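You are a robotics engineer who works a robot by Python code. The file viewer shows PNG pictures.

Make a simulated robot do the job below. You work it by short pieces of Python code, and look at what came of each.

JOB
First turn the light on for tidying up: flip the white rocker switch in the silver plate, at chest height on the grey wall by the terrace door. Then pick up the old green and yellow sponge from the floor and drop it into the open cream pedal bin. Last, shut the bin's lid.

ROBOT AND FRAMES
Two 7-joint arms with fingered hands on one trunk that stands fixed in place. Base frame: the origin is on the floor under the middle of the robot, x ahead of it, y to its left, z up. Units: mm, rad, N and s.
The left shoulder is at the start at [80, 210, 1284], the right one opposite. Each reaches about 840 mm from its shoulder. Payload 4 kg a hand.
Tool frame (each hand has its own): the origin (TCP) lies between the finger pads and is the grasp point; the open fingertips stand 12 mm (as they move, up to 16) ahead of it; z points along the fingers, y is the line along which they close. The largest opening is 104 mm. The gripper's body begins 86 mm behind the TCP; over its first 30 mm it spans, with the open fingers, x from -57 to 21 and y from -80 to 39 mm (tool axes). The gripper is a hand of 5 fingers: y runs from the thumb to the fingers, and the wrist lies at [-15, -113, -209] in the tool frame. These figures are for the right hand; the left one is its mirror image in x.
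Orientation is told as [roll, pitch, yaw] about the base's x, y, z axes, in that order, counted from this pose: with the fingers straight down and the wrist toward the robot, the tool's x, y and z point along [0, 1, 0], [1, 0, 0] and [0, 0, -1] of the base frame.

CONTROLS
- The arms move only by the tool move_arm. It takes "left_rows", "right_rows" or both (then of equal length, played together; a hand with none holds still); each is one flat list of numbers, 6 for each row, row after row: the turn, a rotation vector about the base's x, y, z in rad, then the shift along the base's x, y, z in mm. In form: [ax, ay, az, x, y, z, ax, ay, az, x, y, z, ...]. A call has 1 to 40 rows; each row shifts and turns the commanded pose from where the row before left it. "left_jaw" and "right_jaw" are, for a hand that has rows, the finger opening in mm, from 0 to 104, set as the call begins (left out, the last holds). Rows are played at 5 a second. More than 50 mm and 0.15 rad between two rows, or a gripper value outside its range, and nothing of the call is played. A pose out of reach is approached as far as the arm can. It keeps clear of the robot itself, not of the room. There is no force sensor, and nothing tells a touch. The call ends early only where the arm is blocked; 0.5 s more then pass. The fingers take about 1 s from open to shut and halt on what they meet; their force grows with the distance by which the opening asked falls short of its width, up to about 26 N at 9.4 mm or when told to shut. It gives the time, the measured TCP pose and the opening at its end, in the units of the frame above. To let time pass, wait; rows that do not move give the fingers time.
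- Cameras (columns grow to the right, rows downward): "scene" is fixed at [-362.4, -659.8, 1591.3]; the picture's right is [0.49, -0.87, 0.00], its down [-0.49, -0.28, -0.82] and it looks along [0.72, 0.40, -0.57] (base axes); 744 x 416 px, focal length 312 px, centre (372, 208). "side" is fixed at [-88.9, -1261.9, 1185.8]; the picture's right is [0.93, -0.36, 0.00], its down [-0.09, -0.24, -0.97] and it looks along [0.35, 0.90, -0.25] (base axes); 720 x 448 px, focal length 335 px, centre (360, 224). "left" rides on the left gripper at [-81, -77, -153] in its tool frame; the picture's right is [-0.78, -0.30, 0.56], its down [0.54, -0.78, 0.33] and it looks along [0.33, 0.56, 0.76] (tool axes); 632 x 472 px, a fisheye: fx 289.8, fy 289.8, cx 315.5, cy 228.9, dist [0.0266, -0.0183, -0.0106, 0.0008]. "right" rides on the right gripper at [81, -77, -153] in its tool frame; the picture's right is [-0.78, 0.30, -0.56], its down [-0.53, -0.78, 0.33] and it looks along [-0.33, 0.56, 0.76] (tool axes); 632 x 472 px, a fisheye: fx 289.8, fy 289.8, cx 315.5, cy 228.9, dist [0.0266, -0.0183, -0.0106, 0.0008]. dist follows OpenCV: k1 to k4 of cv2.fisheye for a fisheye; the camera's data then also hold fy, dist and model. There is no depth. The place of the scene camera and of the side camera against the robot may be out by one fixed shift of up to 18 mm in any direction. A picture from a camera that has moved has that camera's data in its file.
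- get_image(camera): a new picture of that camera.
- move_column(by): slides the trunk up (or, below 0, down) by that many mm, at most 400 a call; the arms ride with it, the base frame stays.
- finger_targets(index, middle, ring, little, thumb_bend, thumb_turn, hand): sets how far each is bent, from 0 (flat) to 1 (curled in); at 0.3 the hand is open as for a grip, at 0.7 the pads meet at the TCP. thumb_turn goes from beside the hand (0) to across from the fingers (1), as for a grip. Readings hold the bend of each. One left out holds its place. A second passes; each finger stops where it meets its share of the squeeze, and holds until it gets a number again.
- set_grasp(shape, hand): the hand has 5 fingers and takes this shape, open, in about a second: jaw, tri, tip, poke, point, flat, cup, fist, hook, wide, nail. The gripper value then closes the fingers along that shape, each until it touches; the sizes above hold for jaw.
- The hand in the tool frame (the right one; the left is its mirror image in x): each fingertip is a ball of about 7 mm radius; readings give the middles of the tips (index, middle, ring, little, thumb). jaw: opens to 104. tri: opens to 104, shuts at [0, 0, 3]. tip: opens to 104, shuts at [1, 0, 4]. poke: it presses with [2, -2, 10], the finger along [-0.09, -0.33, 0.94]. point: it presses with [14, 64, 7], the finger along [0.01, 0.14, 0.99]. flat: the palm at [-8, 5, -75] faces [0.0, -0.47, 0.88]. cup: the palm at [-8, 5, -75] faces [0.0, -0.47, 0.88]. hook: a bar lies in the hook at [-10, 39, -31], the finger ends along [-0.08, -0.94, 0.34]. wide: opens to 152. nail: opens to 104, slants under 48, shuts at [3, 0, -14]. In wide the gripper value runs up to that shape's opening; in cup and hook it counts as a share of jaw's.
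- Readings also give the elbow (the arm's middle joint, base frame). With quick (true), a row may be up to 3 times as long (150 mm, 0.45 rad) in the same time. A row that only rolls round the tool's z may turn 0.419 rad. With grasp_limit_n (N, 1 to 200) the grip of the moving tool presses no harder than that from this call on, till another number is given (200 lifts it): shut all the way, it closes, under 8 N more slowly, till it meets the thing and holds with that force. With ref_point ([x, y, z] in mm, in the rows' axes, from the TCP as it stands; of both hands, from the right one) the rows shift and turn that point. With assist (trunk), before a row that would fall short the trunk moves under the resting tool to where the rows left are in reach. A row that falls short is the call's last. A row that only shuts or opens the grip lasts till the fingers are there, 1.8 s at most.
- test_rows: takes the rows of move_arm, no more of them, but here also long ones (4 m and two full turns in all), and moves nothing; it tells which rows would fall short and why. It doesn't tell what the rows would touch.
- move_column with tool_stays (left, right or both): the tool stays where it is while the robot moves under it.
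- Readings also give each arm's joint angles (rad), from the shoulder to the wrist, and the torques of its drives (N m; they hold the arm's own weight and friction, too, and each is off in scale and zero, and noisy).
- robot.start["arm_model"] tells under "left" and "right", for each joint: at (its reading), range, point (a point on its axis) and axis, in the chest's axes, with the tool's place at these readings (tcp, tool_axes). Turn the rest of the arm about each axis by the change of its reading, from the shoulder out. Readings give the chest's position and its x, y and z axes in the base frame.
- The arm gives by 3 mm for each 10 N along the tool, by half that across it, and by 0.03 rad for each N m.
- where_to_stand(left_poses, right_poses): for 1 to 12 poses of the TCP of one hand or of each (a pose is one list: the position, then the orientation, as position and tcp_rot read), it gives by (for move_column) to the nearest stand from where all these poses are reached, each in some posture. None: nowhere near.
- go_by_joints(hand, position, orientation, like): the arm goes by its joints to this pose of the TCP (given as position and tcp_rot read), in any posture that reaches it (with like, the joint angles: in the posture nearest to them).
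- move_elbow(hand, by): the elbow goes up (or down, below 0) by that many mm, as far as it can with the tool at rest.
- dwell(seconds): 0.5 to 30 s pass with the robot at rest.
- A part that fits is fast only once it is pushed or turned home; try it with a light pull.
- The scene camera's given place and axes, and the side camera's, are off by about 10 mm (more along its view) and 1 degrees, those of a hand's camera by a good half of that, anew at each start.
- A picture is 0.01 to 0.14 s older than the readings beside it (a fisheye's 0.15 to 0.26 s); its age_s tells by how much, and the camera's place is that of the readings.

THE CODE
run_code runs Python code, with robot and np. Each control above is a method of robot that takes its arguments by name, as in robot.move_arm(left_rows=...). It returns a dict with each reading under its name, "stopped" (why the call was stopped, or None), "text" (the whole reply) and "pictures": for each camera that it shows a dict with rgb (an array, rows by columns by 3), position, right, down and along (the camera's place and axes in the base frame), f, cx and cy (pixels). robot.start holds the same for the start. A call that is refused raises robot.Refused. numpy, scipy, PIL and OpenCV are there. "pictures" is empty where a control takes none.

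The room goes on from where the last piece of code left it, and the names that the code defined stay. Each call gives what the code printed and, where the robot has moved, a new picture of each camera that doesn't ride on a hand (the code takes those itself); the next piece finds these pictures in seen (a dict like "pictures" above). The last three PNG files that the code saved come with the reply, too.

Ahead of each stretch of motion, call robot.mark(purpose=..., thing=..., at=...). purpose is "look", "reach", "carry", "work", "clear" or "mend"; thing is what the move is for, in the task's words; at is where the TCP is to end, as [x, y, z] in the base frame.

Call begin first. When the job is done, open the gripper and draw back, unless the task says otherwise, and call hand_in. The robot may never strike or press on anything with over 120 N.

Request:
begin()

```text
The code runs in /workdir/runs/start0.
t: 0.0
left_position: [428.1, -12.1, 1363.4]
left_tcp_rot: [0.001, 0.003, 0.0]
left_opening: 103.6
left_shape: jaw
left_bend: [0.3, 0.3, 0.3, 0.3, 0.3, 0.97]
left_fingertips: [[-6.1, 57.6, 3.3], [10.7, 58.7, 4.6], [28.3, 60.2, -0.4], [43.7, 57.0, -19.0], [0.1, -59.5, 1.5]]
left_joint angles: [-1.183, 1.724, 0.513, 1.447, -1.396, -2.012, -0.215]
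left_joint torques: [-0.57, 11.85, -2.65, -0.12, 0.38, 0.82, -0.13]
left_elbow: [186.7, -73.2, 1312.1]
right_position: [399.6, -437.7, 1349.6]
right_tcp_rot: [0.002, 0.002, 0.001]
right_opening: 103.5
right_shape: jaw
right_bend: [0.3, 0.3, 0.3, 0.3, 0.3, 0.97]
right_fingertips: [[5.7, 58.5, 2.8], [-10.8, 59.1, 4.0], [-28.6, 58.5, 0.7], [-43.0, 57.0, -18.9], [-0.2, -59.0, 2.6]]
right_joint angles: [1.304, 1.672, -0.494, 1.464, 1.433, -2.012, 0.119]
right_joint torques: [0.91, 12.27, 3.03, -1.15, 0.08, 0.87, -0.02]
right_elbow: [153.1, -500.4, 1295.7]
trunk travel left (down, up): [-659.0, 181.0]
chest position: [2.7, -3.3, 1284.0]
chest axes: [[1.0, -0.0002, -0.002], [0.0002, 1.0, 0.0021], [0.002, -0.0021, 1.0]]
at 0 s; pictures: scene, side
```

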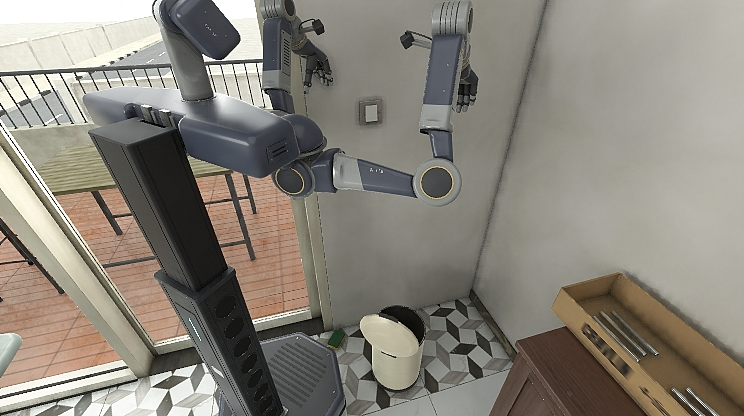

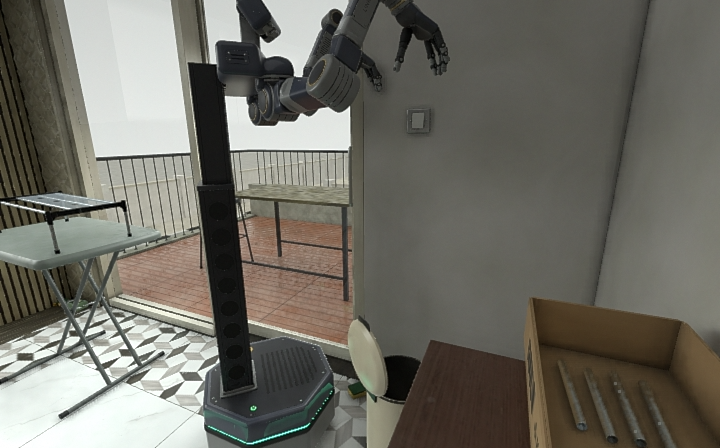

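```python
import numpy as np, cv2
from PIL import Image
print(robot.start.keys())
print(robot.start['arm_model'])
P={}
for c in ['scene','side','left','right']:
    r=robot.get_image(camera=c)
    P[c]=r['pictures'][c]
    print(c,{k:v for k,v in P[c].items() if k!='rgb'})
def save(name,im,crop=None,s=1):
    im=im['rgb'] if isinstance(im,dict) else im
    I=Image.fromarray(im)
    if crop: I=I.crop(crop)
    if s!=1: I=I.resize((int(I.width*s),int(I.height*s)),Image.BICUBIC)
    I.save(name)
save('l.png',P['left'],s=2);save('r.png',P['right'],s=2);save('sc.png',P['scene'],s=2)
```

```text
dict_keys(['stopped', 'text', 't', 'left_position', 'left_tcp_rot', 'left_opening', 'left_shape', 'left_bend', 'left_fingertips', 'left_joint angles', 'left_joint torques', 'left_elbow', 'right_position', 'right_tcp_rot', 'right_opening', 'right_shape', 'right_bend', 'right_fingertips', 'right_joint angles', 'right_joint torques', 'right_elbow', 'trunk travel left (down, up)', 'chest position', 'chest axes', 'pictures', 'arm_model'])
{'left': {'at': [-1.18281, 1.72473, 0.51365, 1.44618, -1.39539, -2.01271, -0.21537], 'range': [[-1.8675, 1.8675], [-1.15192, 2.16421], [-2.56563, 2.56563], [0.03491, 2.56563], [-2.86234, 2.86234], [-2.00713, 2.00713], [-3.00197, 3.00197]], 'point': [[77.3, 212.8, 69.8], [77.5, 212.7, -0.2], [111.1, 130.4, 13.8], [181.5, -67.9, 29.4], [217.9, -30.2, 112.3], [308.9, 9.6, 290.5], [351.1, 9.5, 234.7]], 'axis': [[-0.002, 0.0021, 1.0], [-0.9257, -0.3784, -0.001], [-0.3736, 0.9144, -0.156], [-0.8357, -0.2588, 0.4844], [-0.4459, -0.1953, -0.8735], [0.1699, -0.9766, 0.1316], [-0.6037, 0.0024, 0.7972]], 'slides': [False, False, False, False, False, False, False], 'tcp': [422.8, -6.0, 81.6], 'tool_axes': [[0.0005, 1.0, -0.0026], [1.0, -0.0005, 0.0024], [0.0024, -0.0026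, -1.0]]}, 'right': {'at': [1.30428, 1.6729, -0.49306, 1.46451, 1.43361, -2.01306, 0.11903], 'range': [[-1.8675, 1.8675], [-1.15192, 2.16421], [-2.56563, 2.56563], [0.03491, 2.56563], [-2.86234, 2.86234], [-2.00713, 2.00713], [-3.00197, 3.00197]], 'point': [[77.3, -207.2, 70.7], [77.5, -207.3, 0.7], [101.0, -293.7, 10.1], [147.4, -499.4, 14.5], [186.9, -469.3, 99.0], [280.1, -446.9, 279.1], [322.4, -447.1, 223.3]], 'axis': [[0.002, -0.0021, -1.0], [-0.9647, -0.2633, -0.0013], [0.2618, -0.9595, 0.1044], [-0.8634, -0.1845, 0.4695], [0.4566, 0.1101, 0.8828], [0.0945, -0.9927, 0.0749], [0.6042, -0.0026, -0.7968]], 'slides': [False, False, False, False, False, False, False], 'tcp': [394.2, -432.6, 70.2], 'tool_axes': [[0.0001, 1.0, -0.0032], [1.0, -0.0001, 0.003], [0.003, -0.0032, -1.0]]}}
scene {'position': array([-362.4, -659.8, 1591.3]), 'right': array([ 0.4863, -0.8738,  0.    ]), 'down': array([-0.4948, -0.2754, -0.8242]), 'along': array([ 0.7202,  0.4008, -0.5663]), 'f': 312.2, 'cx': 372.0, 'cy': 208.0, 'age_s': 0.043}
side {'position': array([  -88.9, -1261.9,  1185.8]), 'right': array([ 0.9315, -0.3637,  0.    ]), 'down': array([-0.0923, -0.2363, -0.9673]), 'along': array([ 0.3518,  0.901 , -0.2537]), 'f': 335.3, 'cx': 360.0, 'cy': 224.0, 'age_s': 0.04}
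left {'position': array([ 352. ,  -92.6, 1516.5]), 'right': array([-0.2977, -0.776 , -0.556 ]), 'down': array([-0.7778,  0.5349, -0.3301]), 'along': array([ 0.5536,  0.3342, -0.7628]), 'f': 289.8, 'cx': 315.5, 'cy': 228.9, 'fy': 289.8, 'dist': array([ 0.0266, -0.0183, -0.0106,  0.0008]), 'model': 'fisheye', 'age_s': 0.243}
right {'position': array([ 325.5, -356.5, 1502.7]), 'right': array([ 0.2973, -0.777 ,  0.5549]), 'down': array([-0.7782, -0.5339, -0.3307]), 'along': array([ 0.5532, -0.3334, -0.7634]), 'f': 289.8, 'cx': 315.5, 'cy': 228.9, 'fy': 289.8, 'dist': array([ 0.0266, -0.0183, -0.0106,  0.0008]), 'model': 'fisheye', 'age_s': 0.168}
at 0 s; pictures: l.png, r.png, sc.png
```

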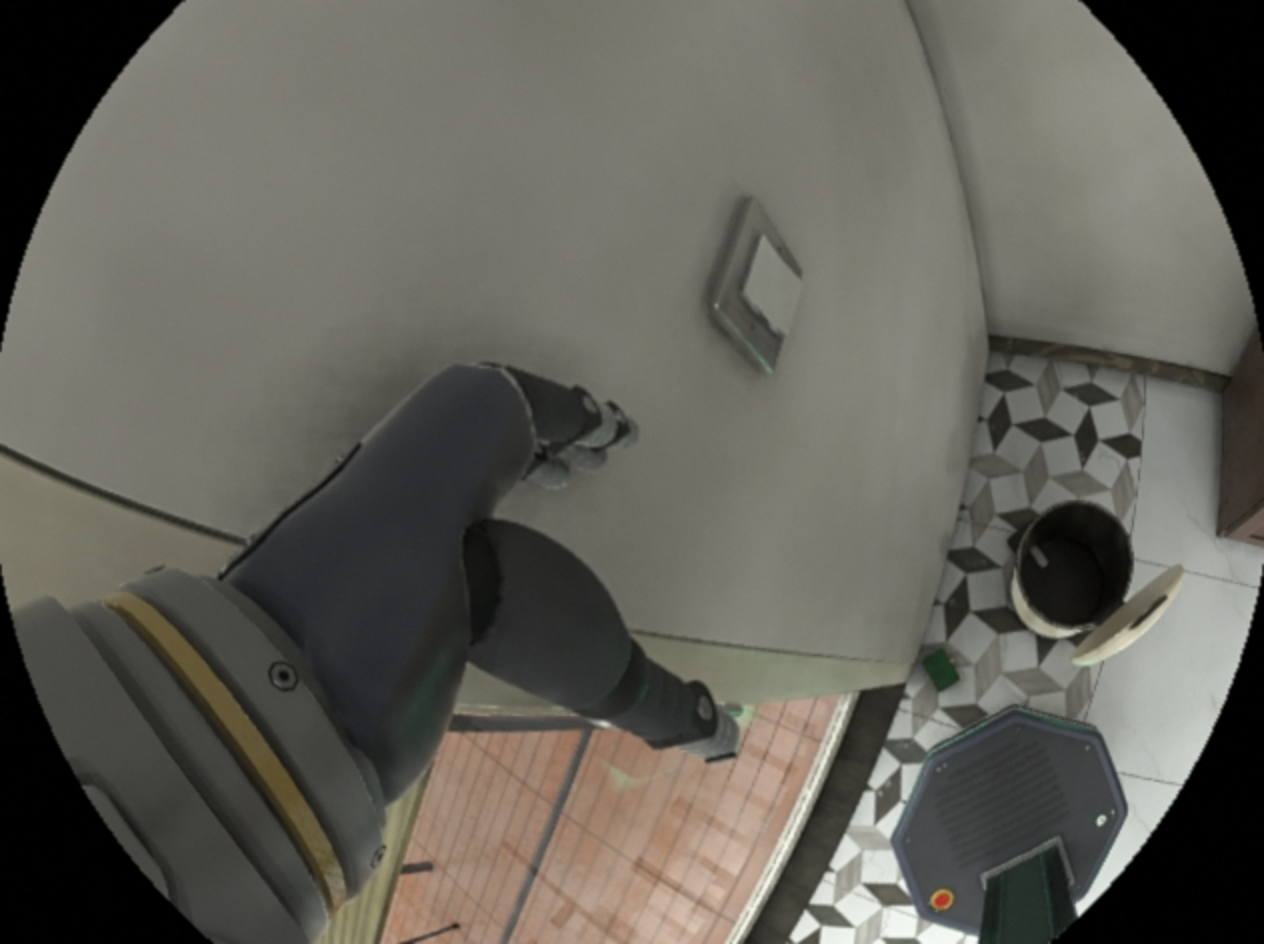

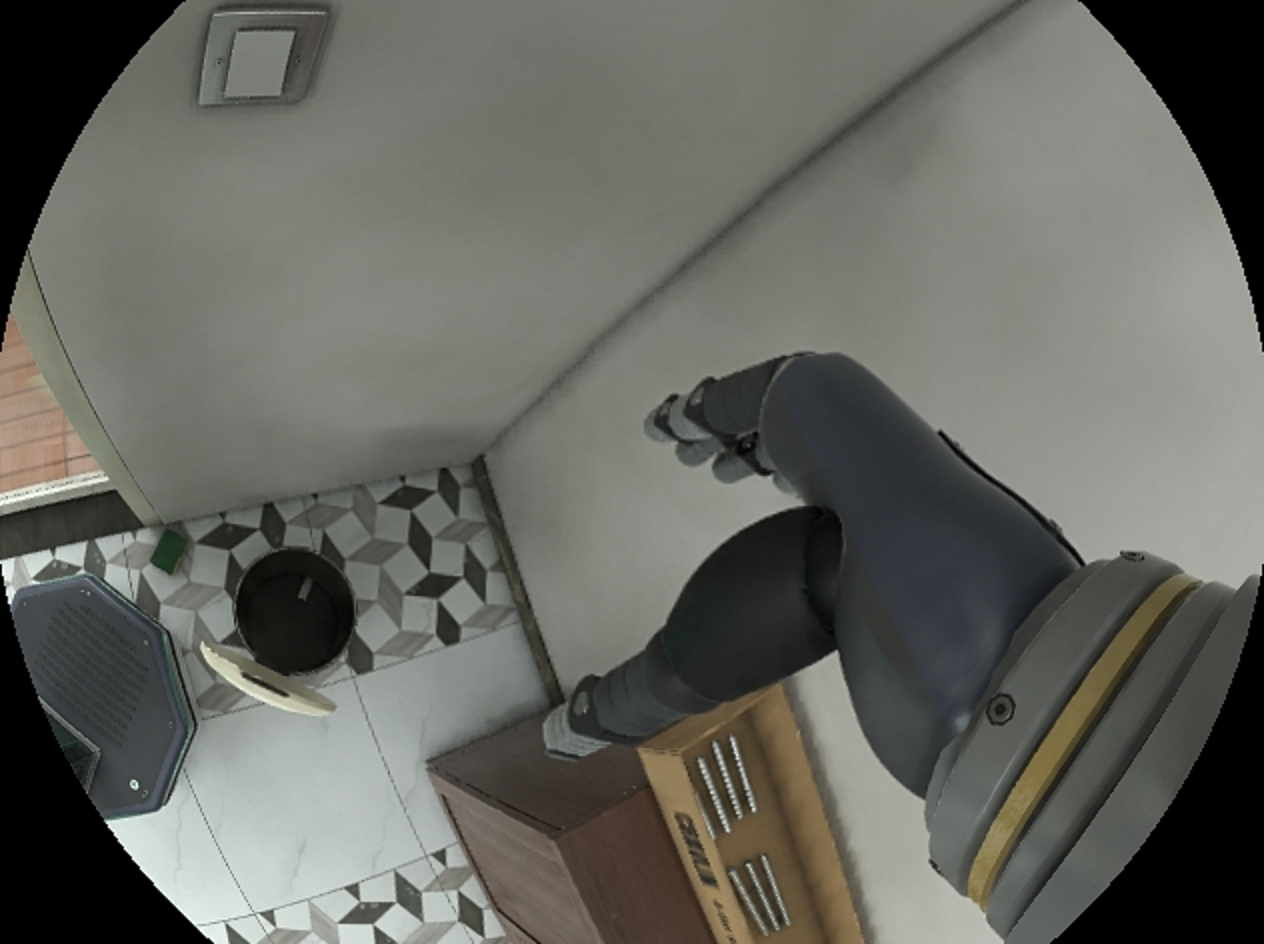

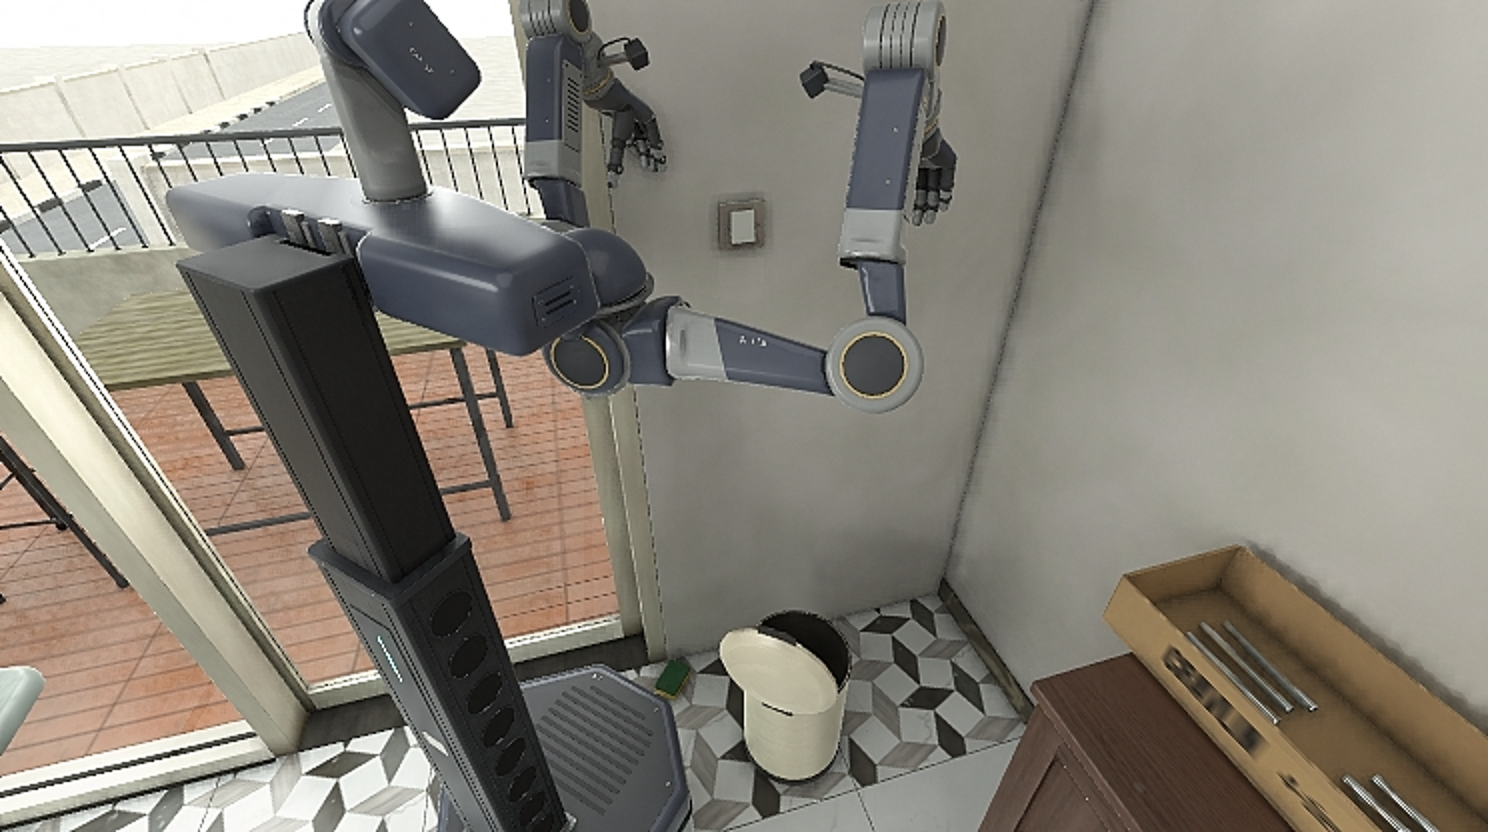

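```python
def ray(p,u,v):
    if p.get('model')=='fisheye':
        K=np.array([[p['f'],0,p['cx']],[0,p['fy'],p['cy']],[0,0,1]])
        xd=(u-p['cx'])/p['f']; yd=(v-p['cy'])/p['fy']; td=np.hypot(xd,yd)
        k=p['dist']; t=td
        for i in range(30):
            f=t*(1+k[0]*t**2+k[1]*t**4+k[2]*t**6+k[3]*t**8)-td
            df=1+3*k[0]*t**2+5*k[1]*t**4+7*k[2]*t**6+9*k[3]*t**8
            t-=f/df
        d=np.array([np.sin(t)*xd/max(td,1e-9),np.sin(t)*yd/max(td,1e-9),np.cos(t)])
    else:
        d=np.array([(u-p['cx'])/p['f'],(v-p['cy'])/p['f'],1.])
    w=d[0]*np.array(p['right'])+d[1]*np.array(p['down'])+d[2]*np.array(p['along'])
    return np.array(p['position'],float),w/np.linalg.norm(w)
def proj(p,X):
    X=np.array(X,float)-p['position']
    x,y,z=X@p['right'],X@p['down'],X@p['along']
    if p.get('model')=='fisheye':
        r=np.hypot(x,y);t=np.arctan2(r,z);k=p['dist']
        td=t*(1+k[0]*t**2+k[1]*t**4+k[2]*t**6+k[3]*t**8)
        return np.array([p['cx']+p['f']*td*x/r,p['cy']+p['fy']*td*y/r])
    return np.array([p['cx']+p['f']*x/z,p['cy']+p['f']*y/z])
def tri(obs):
    A=np.zeros((3,3));b=np.zeros(3)
    for p,u,v in obs:
        o,d=ray(p,u,v);M=np.eye(3)-np.outer(d,d);A+=M;b+=M@o
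    X=np.linalg.solve(A,b)
    return X,[np.round(proj(p,X)-[u,v],1) for p,u,v in obs]
def onz(p,u,v,z=0):
    o,d=ray(p,u,v);return o+d*(z-o[2])/d[2]
from PIL import ImageDraw
def zoom(p,box,s=8,grid=10,gain=1.0,pts=None):
    im=p['rgb'] if isinstance(p,dict) else p
    I=Image.fromarray(np.clip(im*gain,0,255).astype(np.uint8)).crop(box)
    I=I.resize((I.width*s,I.height*s),Image.BICUBIC)
    D=ImageDraw.Draw(I)
    if grid:
        for x in range((box[0]//grid+1)*grid,box[2],grid):
            X=(x-box[0]+.5)*s;D.line([X,0,X,8],fill=(255,0,0));D.text((X+2,8),str(x),fill=(255,0,0))
        for y in range((box[1]//grid+1)*grid,box[3],grid):
            Y=(y-box[1]+.5)*s;D.line([0,Y,8,Y],fill=(255,0,0));D.text((10,Y-4),str(y),fill=(255,0,0))
    if pts is not None:
        for q in pts:
            X=(q[0]-box[0]+.5)*s;Y=(q[1]-box[1]+.5)*s
            D.ellipse([X-2,Y-2,X+2,Y+2],fill=(255,0,255))
    return I
def side_by(ims,name):
    W=sum(i.width for i in ims);H=max(i.height for i in ims)
    O=Image.new('RGB',(W,H));x=0
    for i in ims:O.paste(i,(x,0));x+=i.width
    O.save(name)
side_by([zoom(P['left'],(340,90,420,200),8,gain=1.5),zoom(P['right'],(90,0,180,70),10,gain=1.5)],'a.png')
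side_by([zoom(P['scene'],(350,88,395,133),16),zoom(P['side'],(395,98,440,143),16,gain=1.6)],'b.png')
```

```text
at 0 s; pictures: a.png, b.png
```

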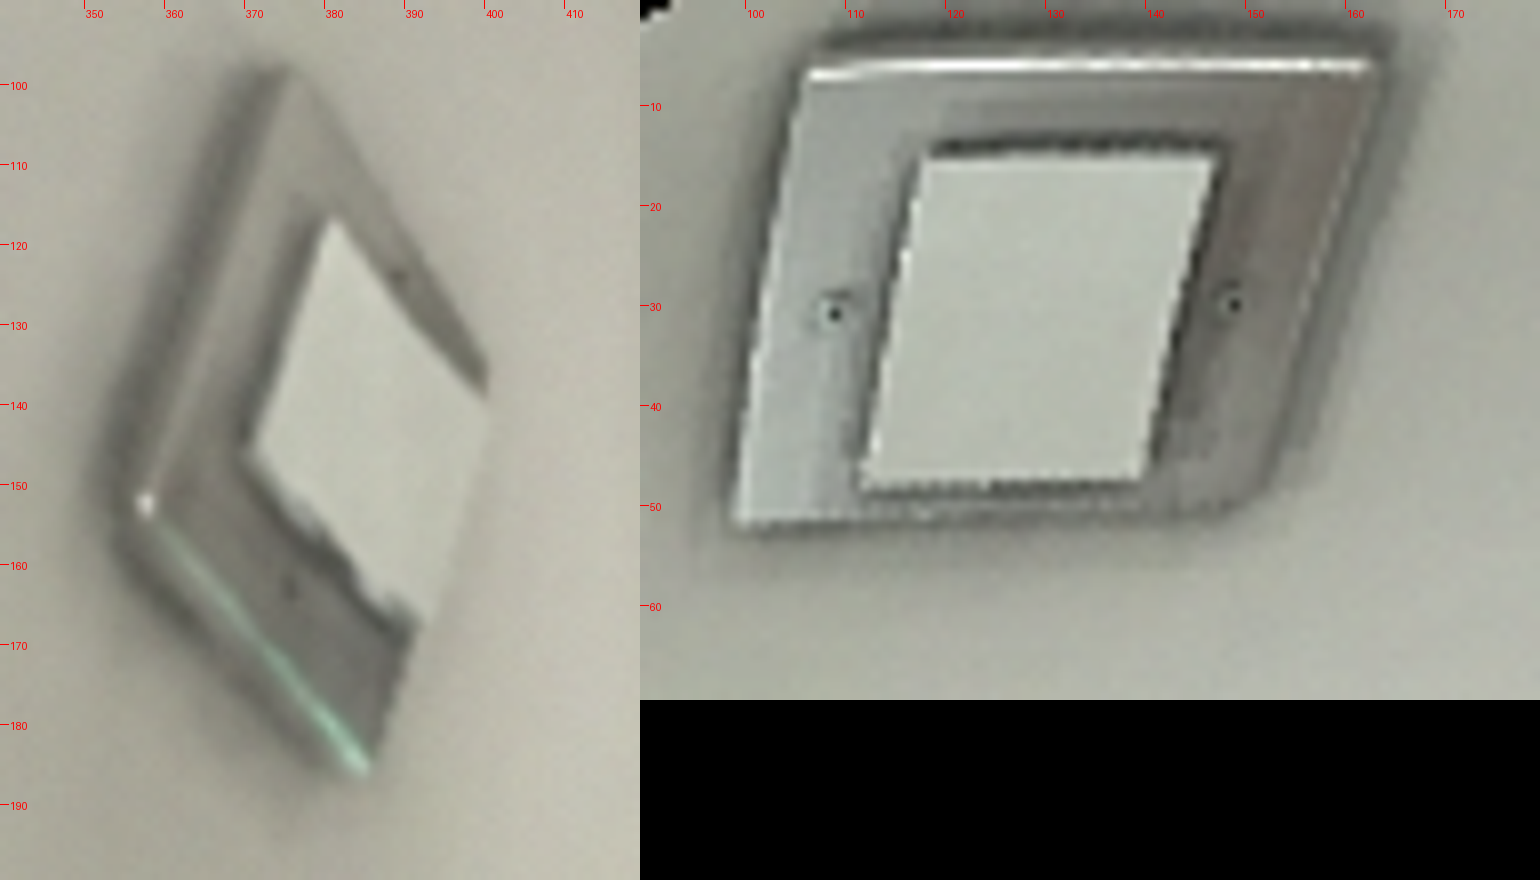

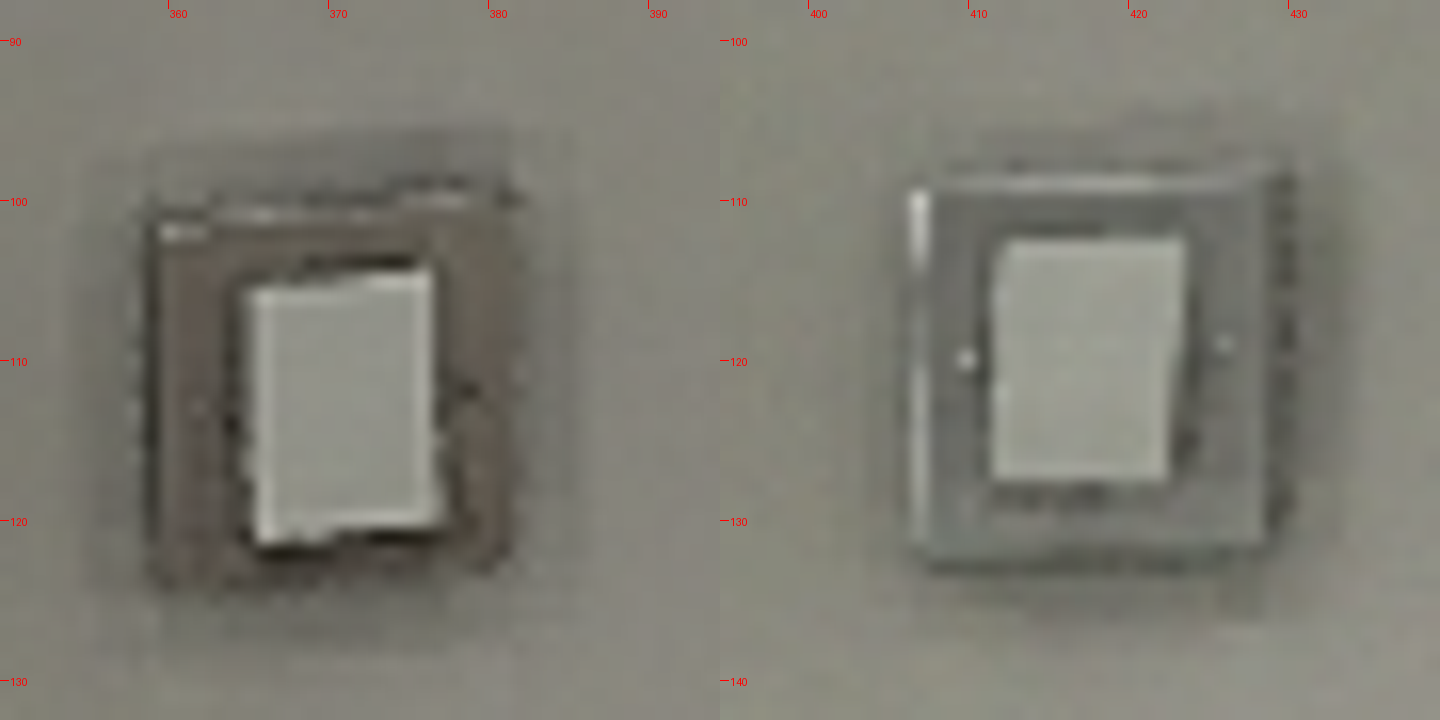

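```python
np.set_printoptions(precision=1,suppress=True)
L,R_,S,D_=P['left'],P['right'],P['scene'],P['side']
C={'pTL':[(357.7,152.3),(106.3,7),(359.7,102),(406.8,109.7)],
'pTR':[(375.5,99),(162.5,6),(381,99.7),(429,108.7)],
'pBL':[(385,185.5),(99,51.7),(360,124),(407,132)],
'pBR':[(401,136),(151,50),(381,122),(428.5,131.5)],
'rTL':[(370.5,146),(118,15.3),(365,105.5),(411.8,112.5)],
'rTR':[(381,116.5),(147.3,15),(376.5,104.3),(423.5,112.3)],
'rBL':[(392.5,167.5),(111.5,48.3),(365.4,121.4),(411.5,127.4)],
'rBR':[(400.5,139.5),(139.7,47.2),(377,120.2),(422.5,127.4)],
'sL':[(375.7,163),(109,30.8),(362,112.8),(409.9,119.8)],
'sR':[(389.3,124),(149,29.8),(378.6,111.8),(426,118.9)]}
for k,v in C.items():
    print(k,*tri([(L,*v[0]),(R_,*v[1])]),'|',*tri([(S,*v[2]),(D_,*v[3])]),'|',tri([(p,*q) for p,q in zip([L,R_,S,D_],v)])[0])
side_by([zoom(L,(440,235,600,375),6,gain=1.5),zoom(R_,(60,245,190,375),6,gain=1.5)],'a.png')
side_by([zoom(S,(315,295,440,405),7),zoom(D_,(330,305,440,448),6,gain=1.3)],'b.png')
```

```text
pTL [ 584.1  -70.2 1278.8] [array([-1.8, -3.3]), array([-2.2,  2.4])] | [ 555.3  -98.8 1284.5] [array([-0.6,  1.2]), array([ 0.7, -1. ])] | [ 575.8  -76.5 1283.4]
pTR [ 644.  -126.6 1277.3] [array([-1.9, -3.4]), array([-2.5,  2.6])] | [ 619.1 -147.8 1285. ] [array([-0.4,  0.7]), array([ 0.4, -0.6])] | [ 635.2 -131.3 1283.1]
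pBL [ 582.7  -70.1 1197.8] [array([-1.5, -3. ]), array([-2.1,  2.3])] | [ 562.8  -93.3 1204.6] [array([-0.7,  1.2]), array([ 0.8, -1. ])] | [ 578.   -75.2 1202. ]
pBR [ 641.8 -129.5 1195.9] [array([-1.9, -3.7]), array([-2.7,  2.8])] | [ 622.3 -147.5 1204.6] [array([-0.4,  0.7]), array([ 0.5, -0.7])] | [ 635.4 -133.5 1201.9]
rTL [ 596.1  -85.9 1263.8] [array([-2.1, -3.9]), array([-2.8,  2.9])] | [ 568.1 -112.8 1272.8] [array([-0.4,  0.8]), array([ 0.5, -0.7])] | [ 586.7  -92.5 1270.7]
rTR [ 624.9 -118.3 1265.2] [array([-2. , -3.6]), array([-2.6,  2.7])] | [ 601.5 -139.7 1272.5] [array([-0.4,  0.7]), array([ 0.4, -0.6])] | [ 617.3 -123.  1270.6]
rBL [ 589.2  -92.1 1211.6] [array([-1.4, -2.7]), array([-1.9,  2.1])] | [ 567.5 -114.6 1218.7] [array([-0.3,  0.5]), array([ 0.3, -0.4])] | [ 583.5  -96.9 1216.2]
rBR [ 620.2 -123.6 1212. ] [array([-1.3, -2.5]), array([-1.9,  2. ])] | [ 597.  -144.7 1218.8] [array([-0.4,  0.6]), array([ 0.4, -0.6])] | [ 613.9 -127.6 1216.4]
sL [ 591.5  -78.2 1236.3] [array([-1.6, -3. ]), array([-2.1,  2.3])] | [ 567.3 -101.2 1246.8] [array([-0.3,  0.6]), array([ 0.4, -0.5])] | [ 582.8  -84.3 1244.3]
sR [ 633.  -123.  1237.4] [array([-1.7, -3.2]), array([-2.4,  2.5])] | [ 608.3 -145.9 1247.4] [array([-0.1,  0.1]), array([ 0.1, -0.1])] | [ 624.6 -128.3 1244.6]
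at 0 s; pictures: a.png, b.png
```

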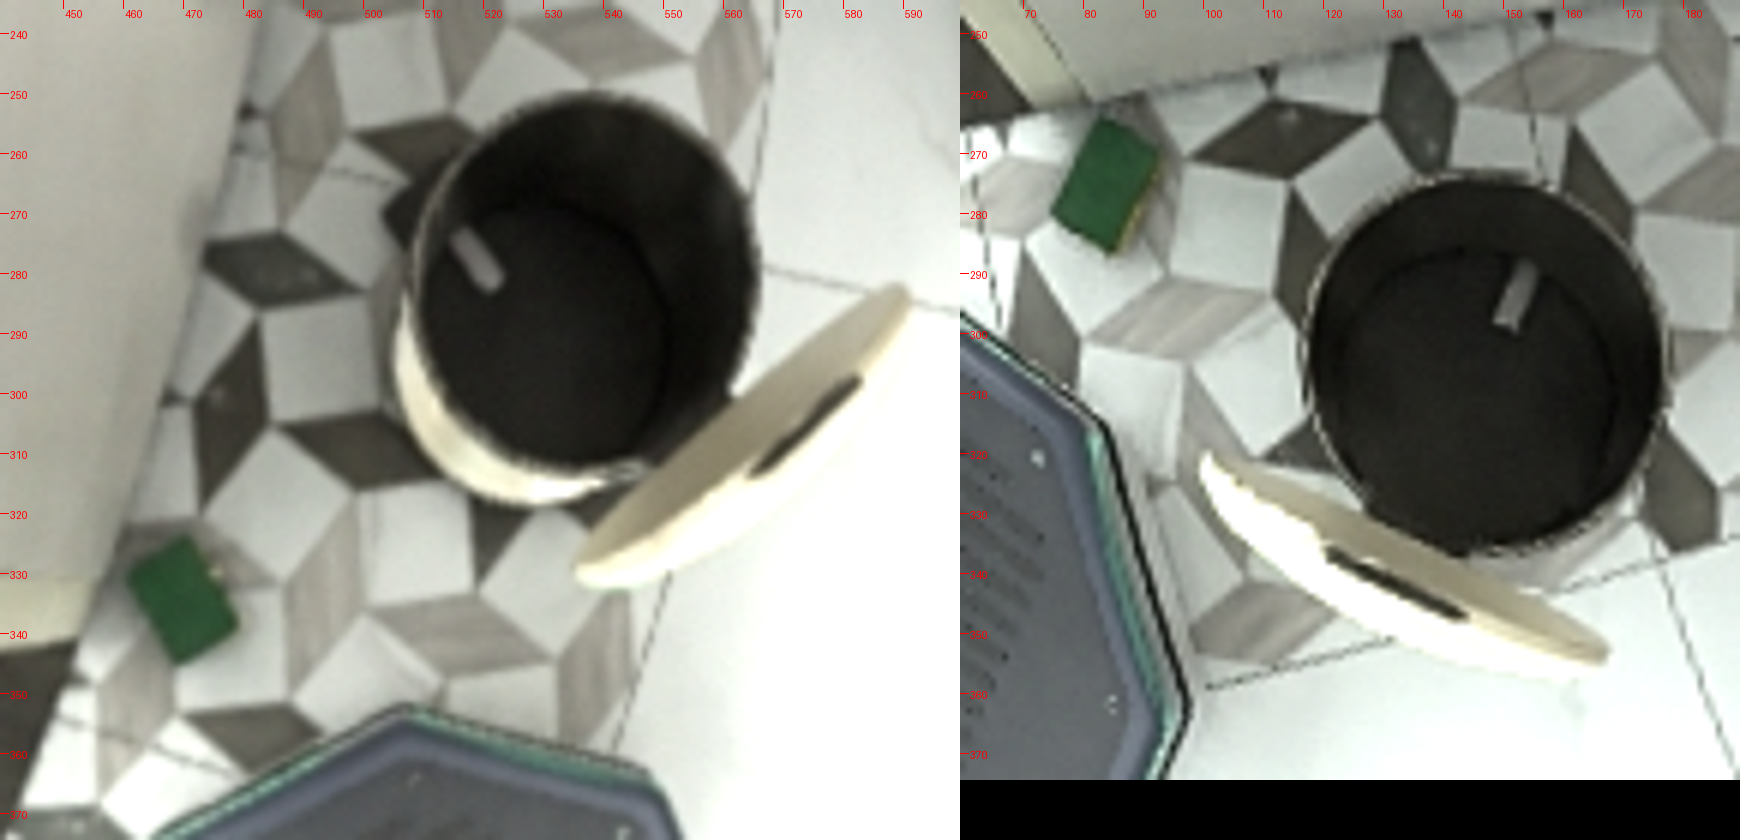

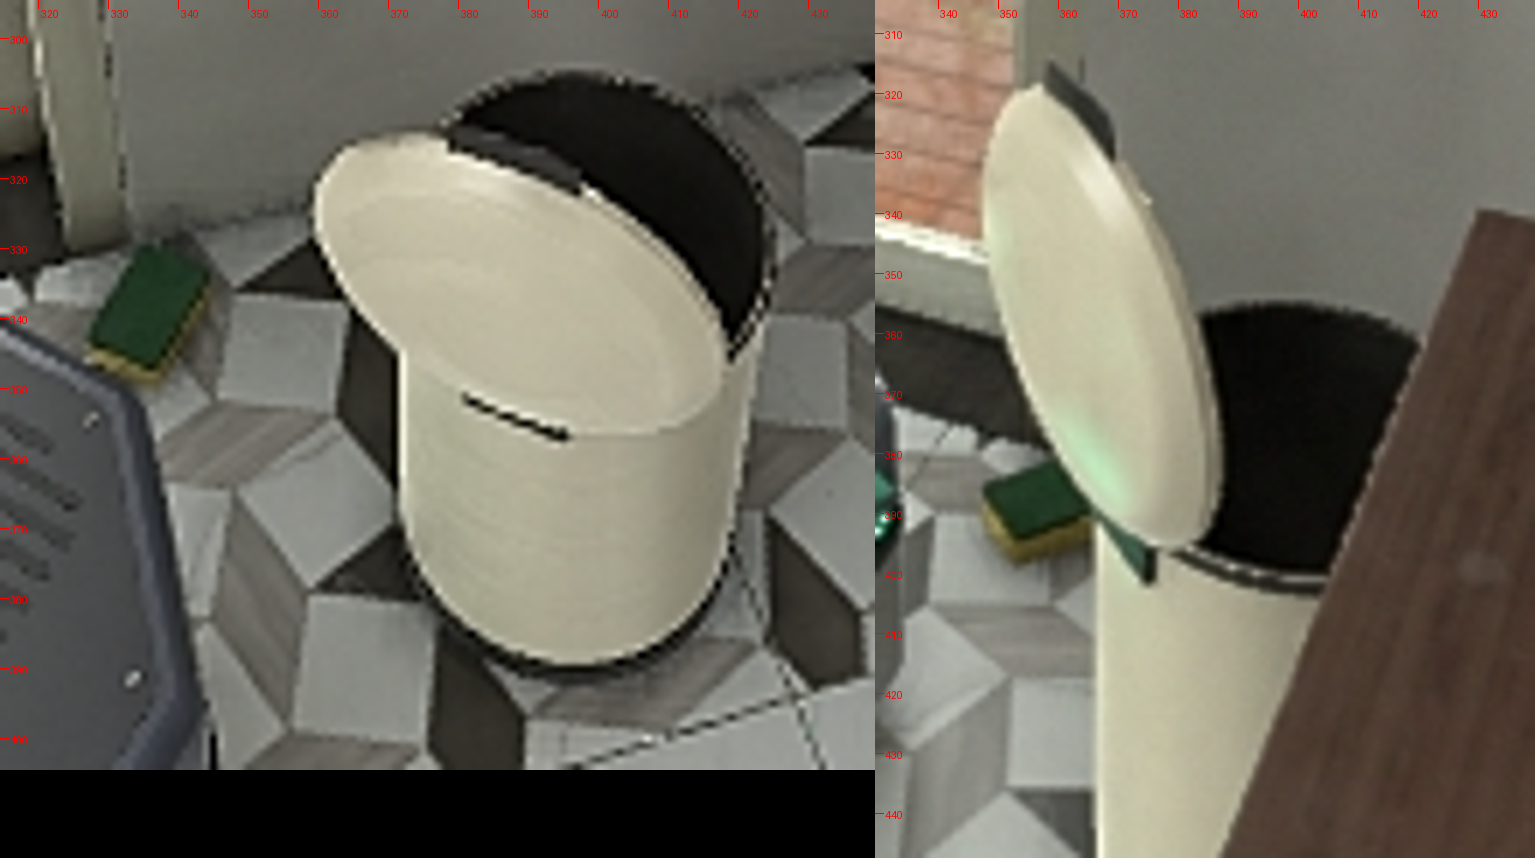

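```python
def projN(p,X):
    X=np.array(X,float)-p['position']
    x,y,z=X@p['right'],X@p['down'],X@p['along']
    if p.get('model')=='fisheye':
        r=np.hypot(x,y)+1e-9;t=np.arctan2(r,z);k=p['dist']
        td=t*(1+k[0]*t**2+k[1]*t**4+k[2]*t**6+k[3]*t**8)
        return np.stack([p['cx']+p['f']*td*x/r,p['cy']+p['fy']*td*y/r],-1)
    z=np.where(z>1,z,1e-3)
    return np.stack([p['cx']+p['f']*x/z,p['cy']+p['f']*y/z],-1)
def ortho(p,x0,x1,y0,y1,z=0,res=2.,gain=1.,grid=100):
    xs=np.arange(x1,x0,-res);ys=np.arange(y1,y0,-res)
    X,Y=np.meshgrid(xs,ys,indexing='ij')
    uv=projN(p,np.stack([X,Y,np.full_like(X,z)],-1)).astype(np.float32)
    im=cv2.remap(p['rgb'],uv[...,0],uv[...,1],cv2.INTER_CUBIC)
    I=Image.fromarray(np.clip(im*gain,0,255).astype(np.uint8))
    if grid:
        D=ImageDraw.Draw(I)
        for x in range(int(np.ceil(x0/grid)*grid),x1,grid):
            for y in range(int(np.ceil(y0/grid)*grid),y1,grid):
                u,v=(y1-y)/res,(x1-x)/res
                D.line([u-3,v,u+3,v],fill=(255,0,0));D.line([u,v-3,u,v+3],fill=(255,0,0))
            D.text((0,(x1-x)/res),str(x),fill=(255,255,0))
        for y in range(int(np.ceil(y0/grid)*grid),y1,grid): D.text(((y1-y)/res,0),str(y),fill=(255,255,0))
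    return I
side_by([ortho(p,-100,1100,-900,400,res=1.5,gain=1.3) for p in (L,R_)],'a.png')
side_by([ortho(p,-100,1100,-900,400,res=1.5,gain=1.3) for p in (S,D_)],'b.png')
```

```text
at 0 s; pictures: a.png, b.png
```

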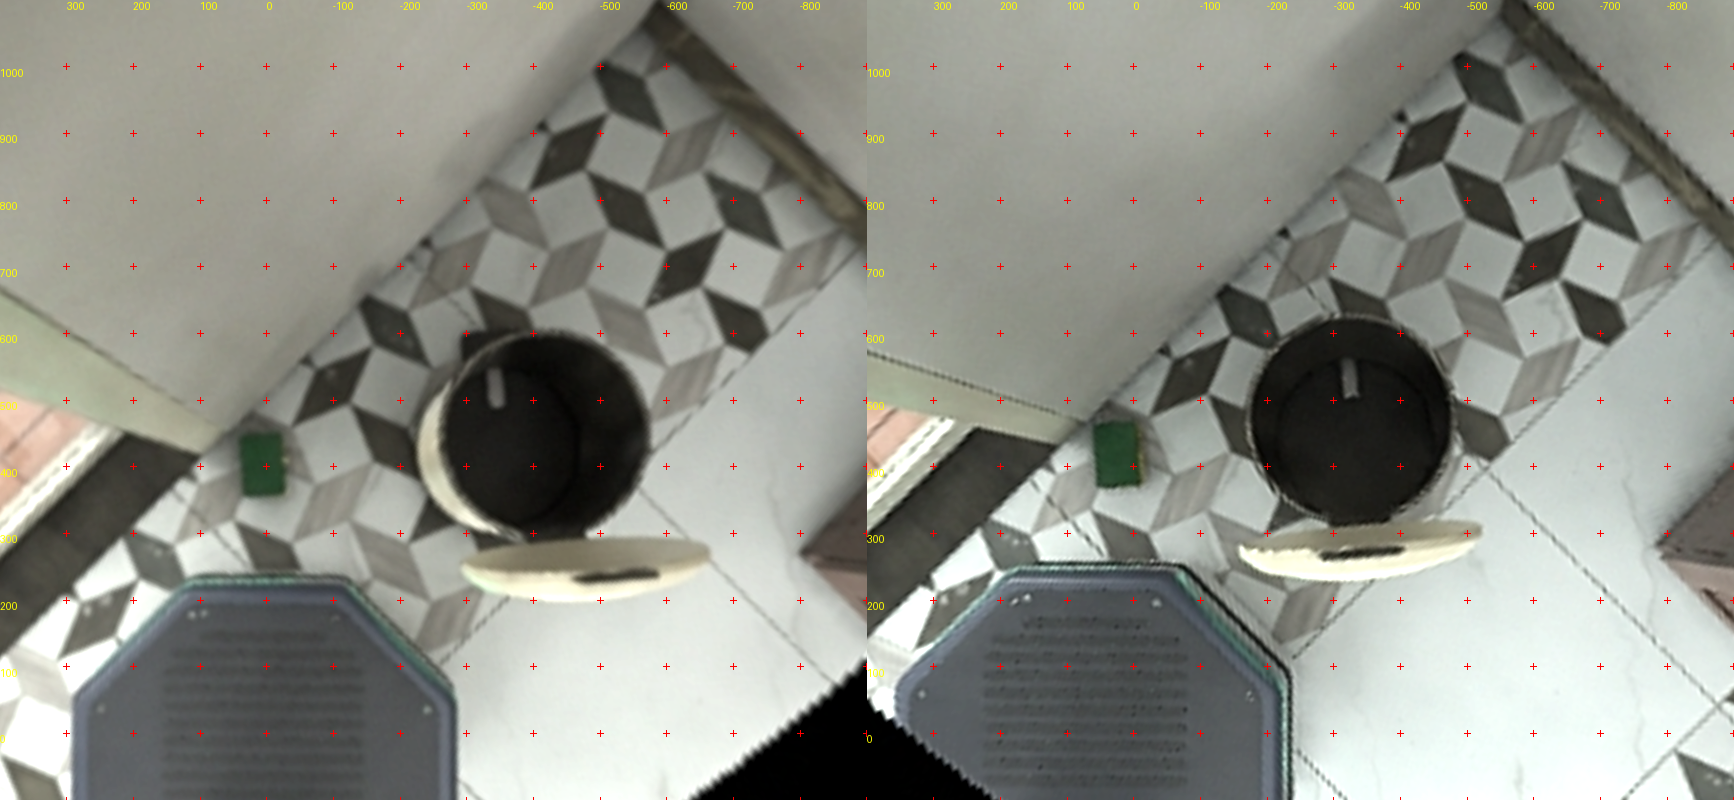

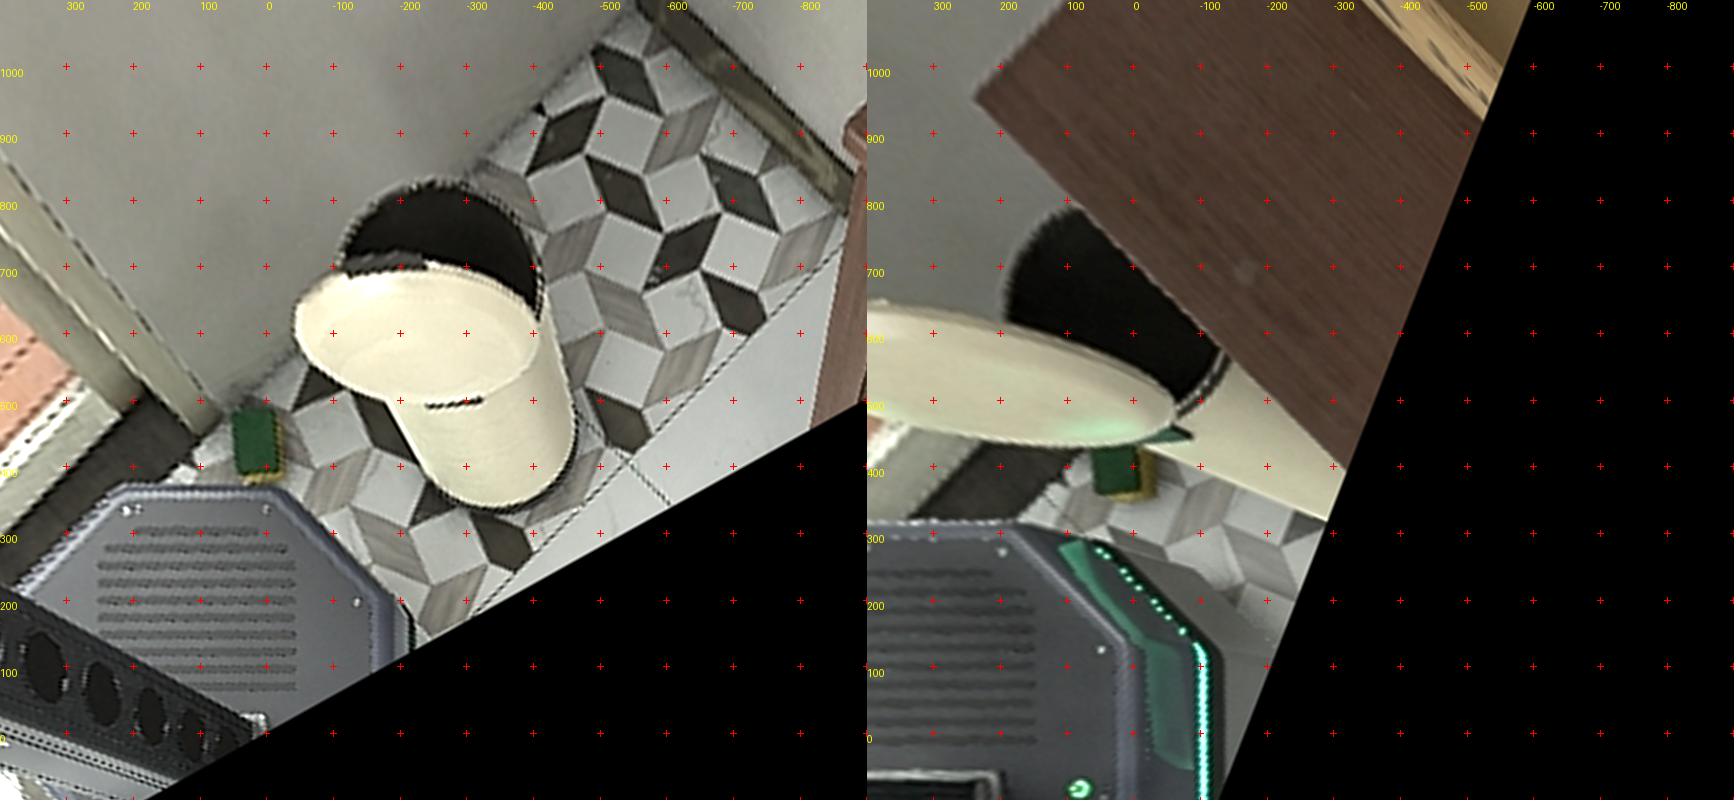

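```python
from scipy.spatial.transform import Rotation as Rot
from scipy.optimize import least_squares
def og(p,cx,cy,h,z=0,res=1.5):
    xs=cx+np.arange(h,-h-1e-6,-res);ys=cy+np.arange(h,-h-1e-6,-res)
    X,Y=np.meshgrid(xs,ys,indexing='ij')
    uv=projN(p,np.stack([X,Y,np.full_like(X,z)],-1)).astype(np.float32)
    g=cv2.cvtColor(p['rgb'],cv2.COLOR_RGB2GRAY).astype(np.float32)
    return cv2.GaussianBlur(cv2.remap(g,uv[...,0],uv[...,1],cv2.INTER_CUBIC),(0,0),1.5)
def fmatch(pa,pb,cx,cy,h=45,s=45,z=0,res=1.5):
    T=og(pa,cx,cy,h,z,res);I=og(pb,cx,cy,h+s,z,res)
    M=cv2.matchTemplate(I,T,cv2.TM_CCOEFF_NORMED)
    _,mx,_,(j,i)=cv2.minMaxLoc(M)
    if not(0<i<M.shape[0]-1 and 0<j<M.shape[1]-1): return None,0
    di=.5*(M[i-1,j]-M[i+1,j])/(M[i-1,j]-2*M[i,j]+M[i+1,j]);dj=.5*(M[i,j-1]-M[i,j+1])/(M[i,j-1]-2*M[i,j]+M[i,j+1])
    return np.array([cx+s-(i+di)*res,cy+s-(j+dj)*res,z]),mx
fl=[(930,-545),(835,-480),(840,-560),(740,-595),(650,-570),(650,-655),(735,-690),(835,-660),(570,-690),(745,-470),(640,-470),(490,-140),(400,-140),(310,-130),(245,-230),(575,-160),(300,60),(270,200),(560,-610),(200,-265),(350,-90),(385,-555),(170,280),(480,-90)]
tracks=[]
cams={'L':L,'R':R_,'S':S,'D':D_}
for c in fl:
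    t={'R':proj(R_,[*c,0])};s=str(c)
    for n in 'LSD':
        X,mx=fmatch(R_,cams[n],*c)
        if mx>0.9:
            t[n]=proj(cams[n],X);s+=f' {n}:{X[:2]-c} {mx:.2f}'
    print(s)
    if len(t)>1: tracks.append(('floor',t))
```

```text
(930, -545) L:[-13.5 -13.3] 0.99 S:[12.5 -9.2] 0.98
(835, -480) L:[-14.  -13.2] 0.99 S:[11.8 -9.3] 0.99
(840, -560) L:[-14.  -13.3] 0.99 S:[11.7 -9.8] 0.99
(740, -595) L:[-13.3 -13.7] 0.99 S:[ 12.4 -10.1] 0.99
(650, -570) L:[-13.3 -13.9] 0.99 S:[ 11.9 -11.1] 0.99
(650, -655) L:[-12.8 -15.1] 0.99 S:[ 13.6 -10.9] 0.99
(735, -690) L:[-12.5 -13.8] 0.99 S:[ 13.3 -10.4] 0.99
(835, -660) L:[-13.5 -14.8] 0.99 S:[13.6 -9.7] 0.98
(570, -690) L:[-12.1 -14.8] 0.99 S:[ 13.3 -11.7] 0.98
(745, -470) L:[-13.8 -13.7] 1.00 S:[ 11.2 -10.8] 0.98
(640, -470) S:[ 11.5 -10.5] 0.97
(490, -140)
(400, -140) L:[-14.  -14.3] 0.98 S:[  8.9 -13.6] 0.98
(310, -130)
(245, -230)
(575, -160)
(300, 60) L:[-17.4 -16.8] 0.96
(270, 200)
(560, -610) L:[-13.5 -14.2] 0.98 S:[ 12.4 -11.6] 0.97
(200, -265)
(350, -90) L:[-15.1 -14.4] 0.97 D:[-20.8 -21.8] 0.94
(385, -555) S:[ 12.2 -12.9] 0.98
(170, 280)
(480, -90) L:[-14.7 -13.9] 0.99
at 0 s; pictures: none, as the robot has not moved
```

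```python
R0=np.array([[0,1,0],[1,0,0],[0,0,-1.]]).T
def Rtool(rpy): return Rot.from_euler('xyz',rpy).as_matrix()@R0
def rpy_of(Rm): return Rot.from_matrix(Rm@R0.T).as_euler('xyz')
def tips(r,h): return np.array(r[h+'_position'])+np.array(r[h+'_fingertips'])@Rtool(r[h+'_tcp_rot']).T
st=robot.get_image(camera='scene');print(st.keys())
st=robot.start
tl,tr=tips(st,'left'),tips(st,'right')
print(projN(L,tl),projN(R_,tr))
side_by([zoom(L,(250,180,390,400),5,gain=1.5,pts=projN(L,tl)),zoom(R_,(255,180,415,400),5,gain=1.5,pts=projN(R_,tr))],'a.png')
side_by([zoom(S,(295,55,345,105),14,gain=1.3,pts=projN(S,tl)),zoom(S,(440,70,490,120),14,gain=1.3,pts=projN(S,tr))],'b.png')
side_by([zoom(D_,(360,30,460,100),14,gain=1.8,pts=np.vstack([projN(D_,tl),projN(D_,tr)]))],'c.png')
```

```text
dict_keys(['stopped', 'text', 'taken', 'pictures'])
[[301.6 212.3]
 [285.9 223.9]
 [265.2 232.2]
 [235.7 238.2]
 [347.4 369.8]] [[330.7 213.9]
 [346.1 225.6]
 [365.  236.9]
 [395.1 240.2]
 [283.5 372.4]]
at 0 s; pictures: a.png, b.png, c.png
```

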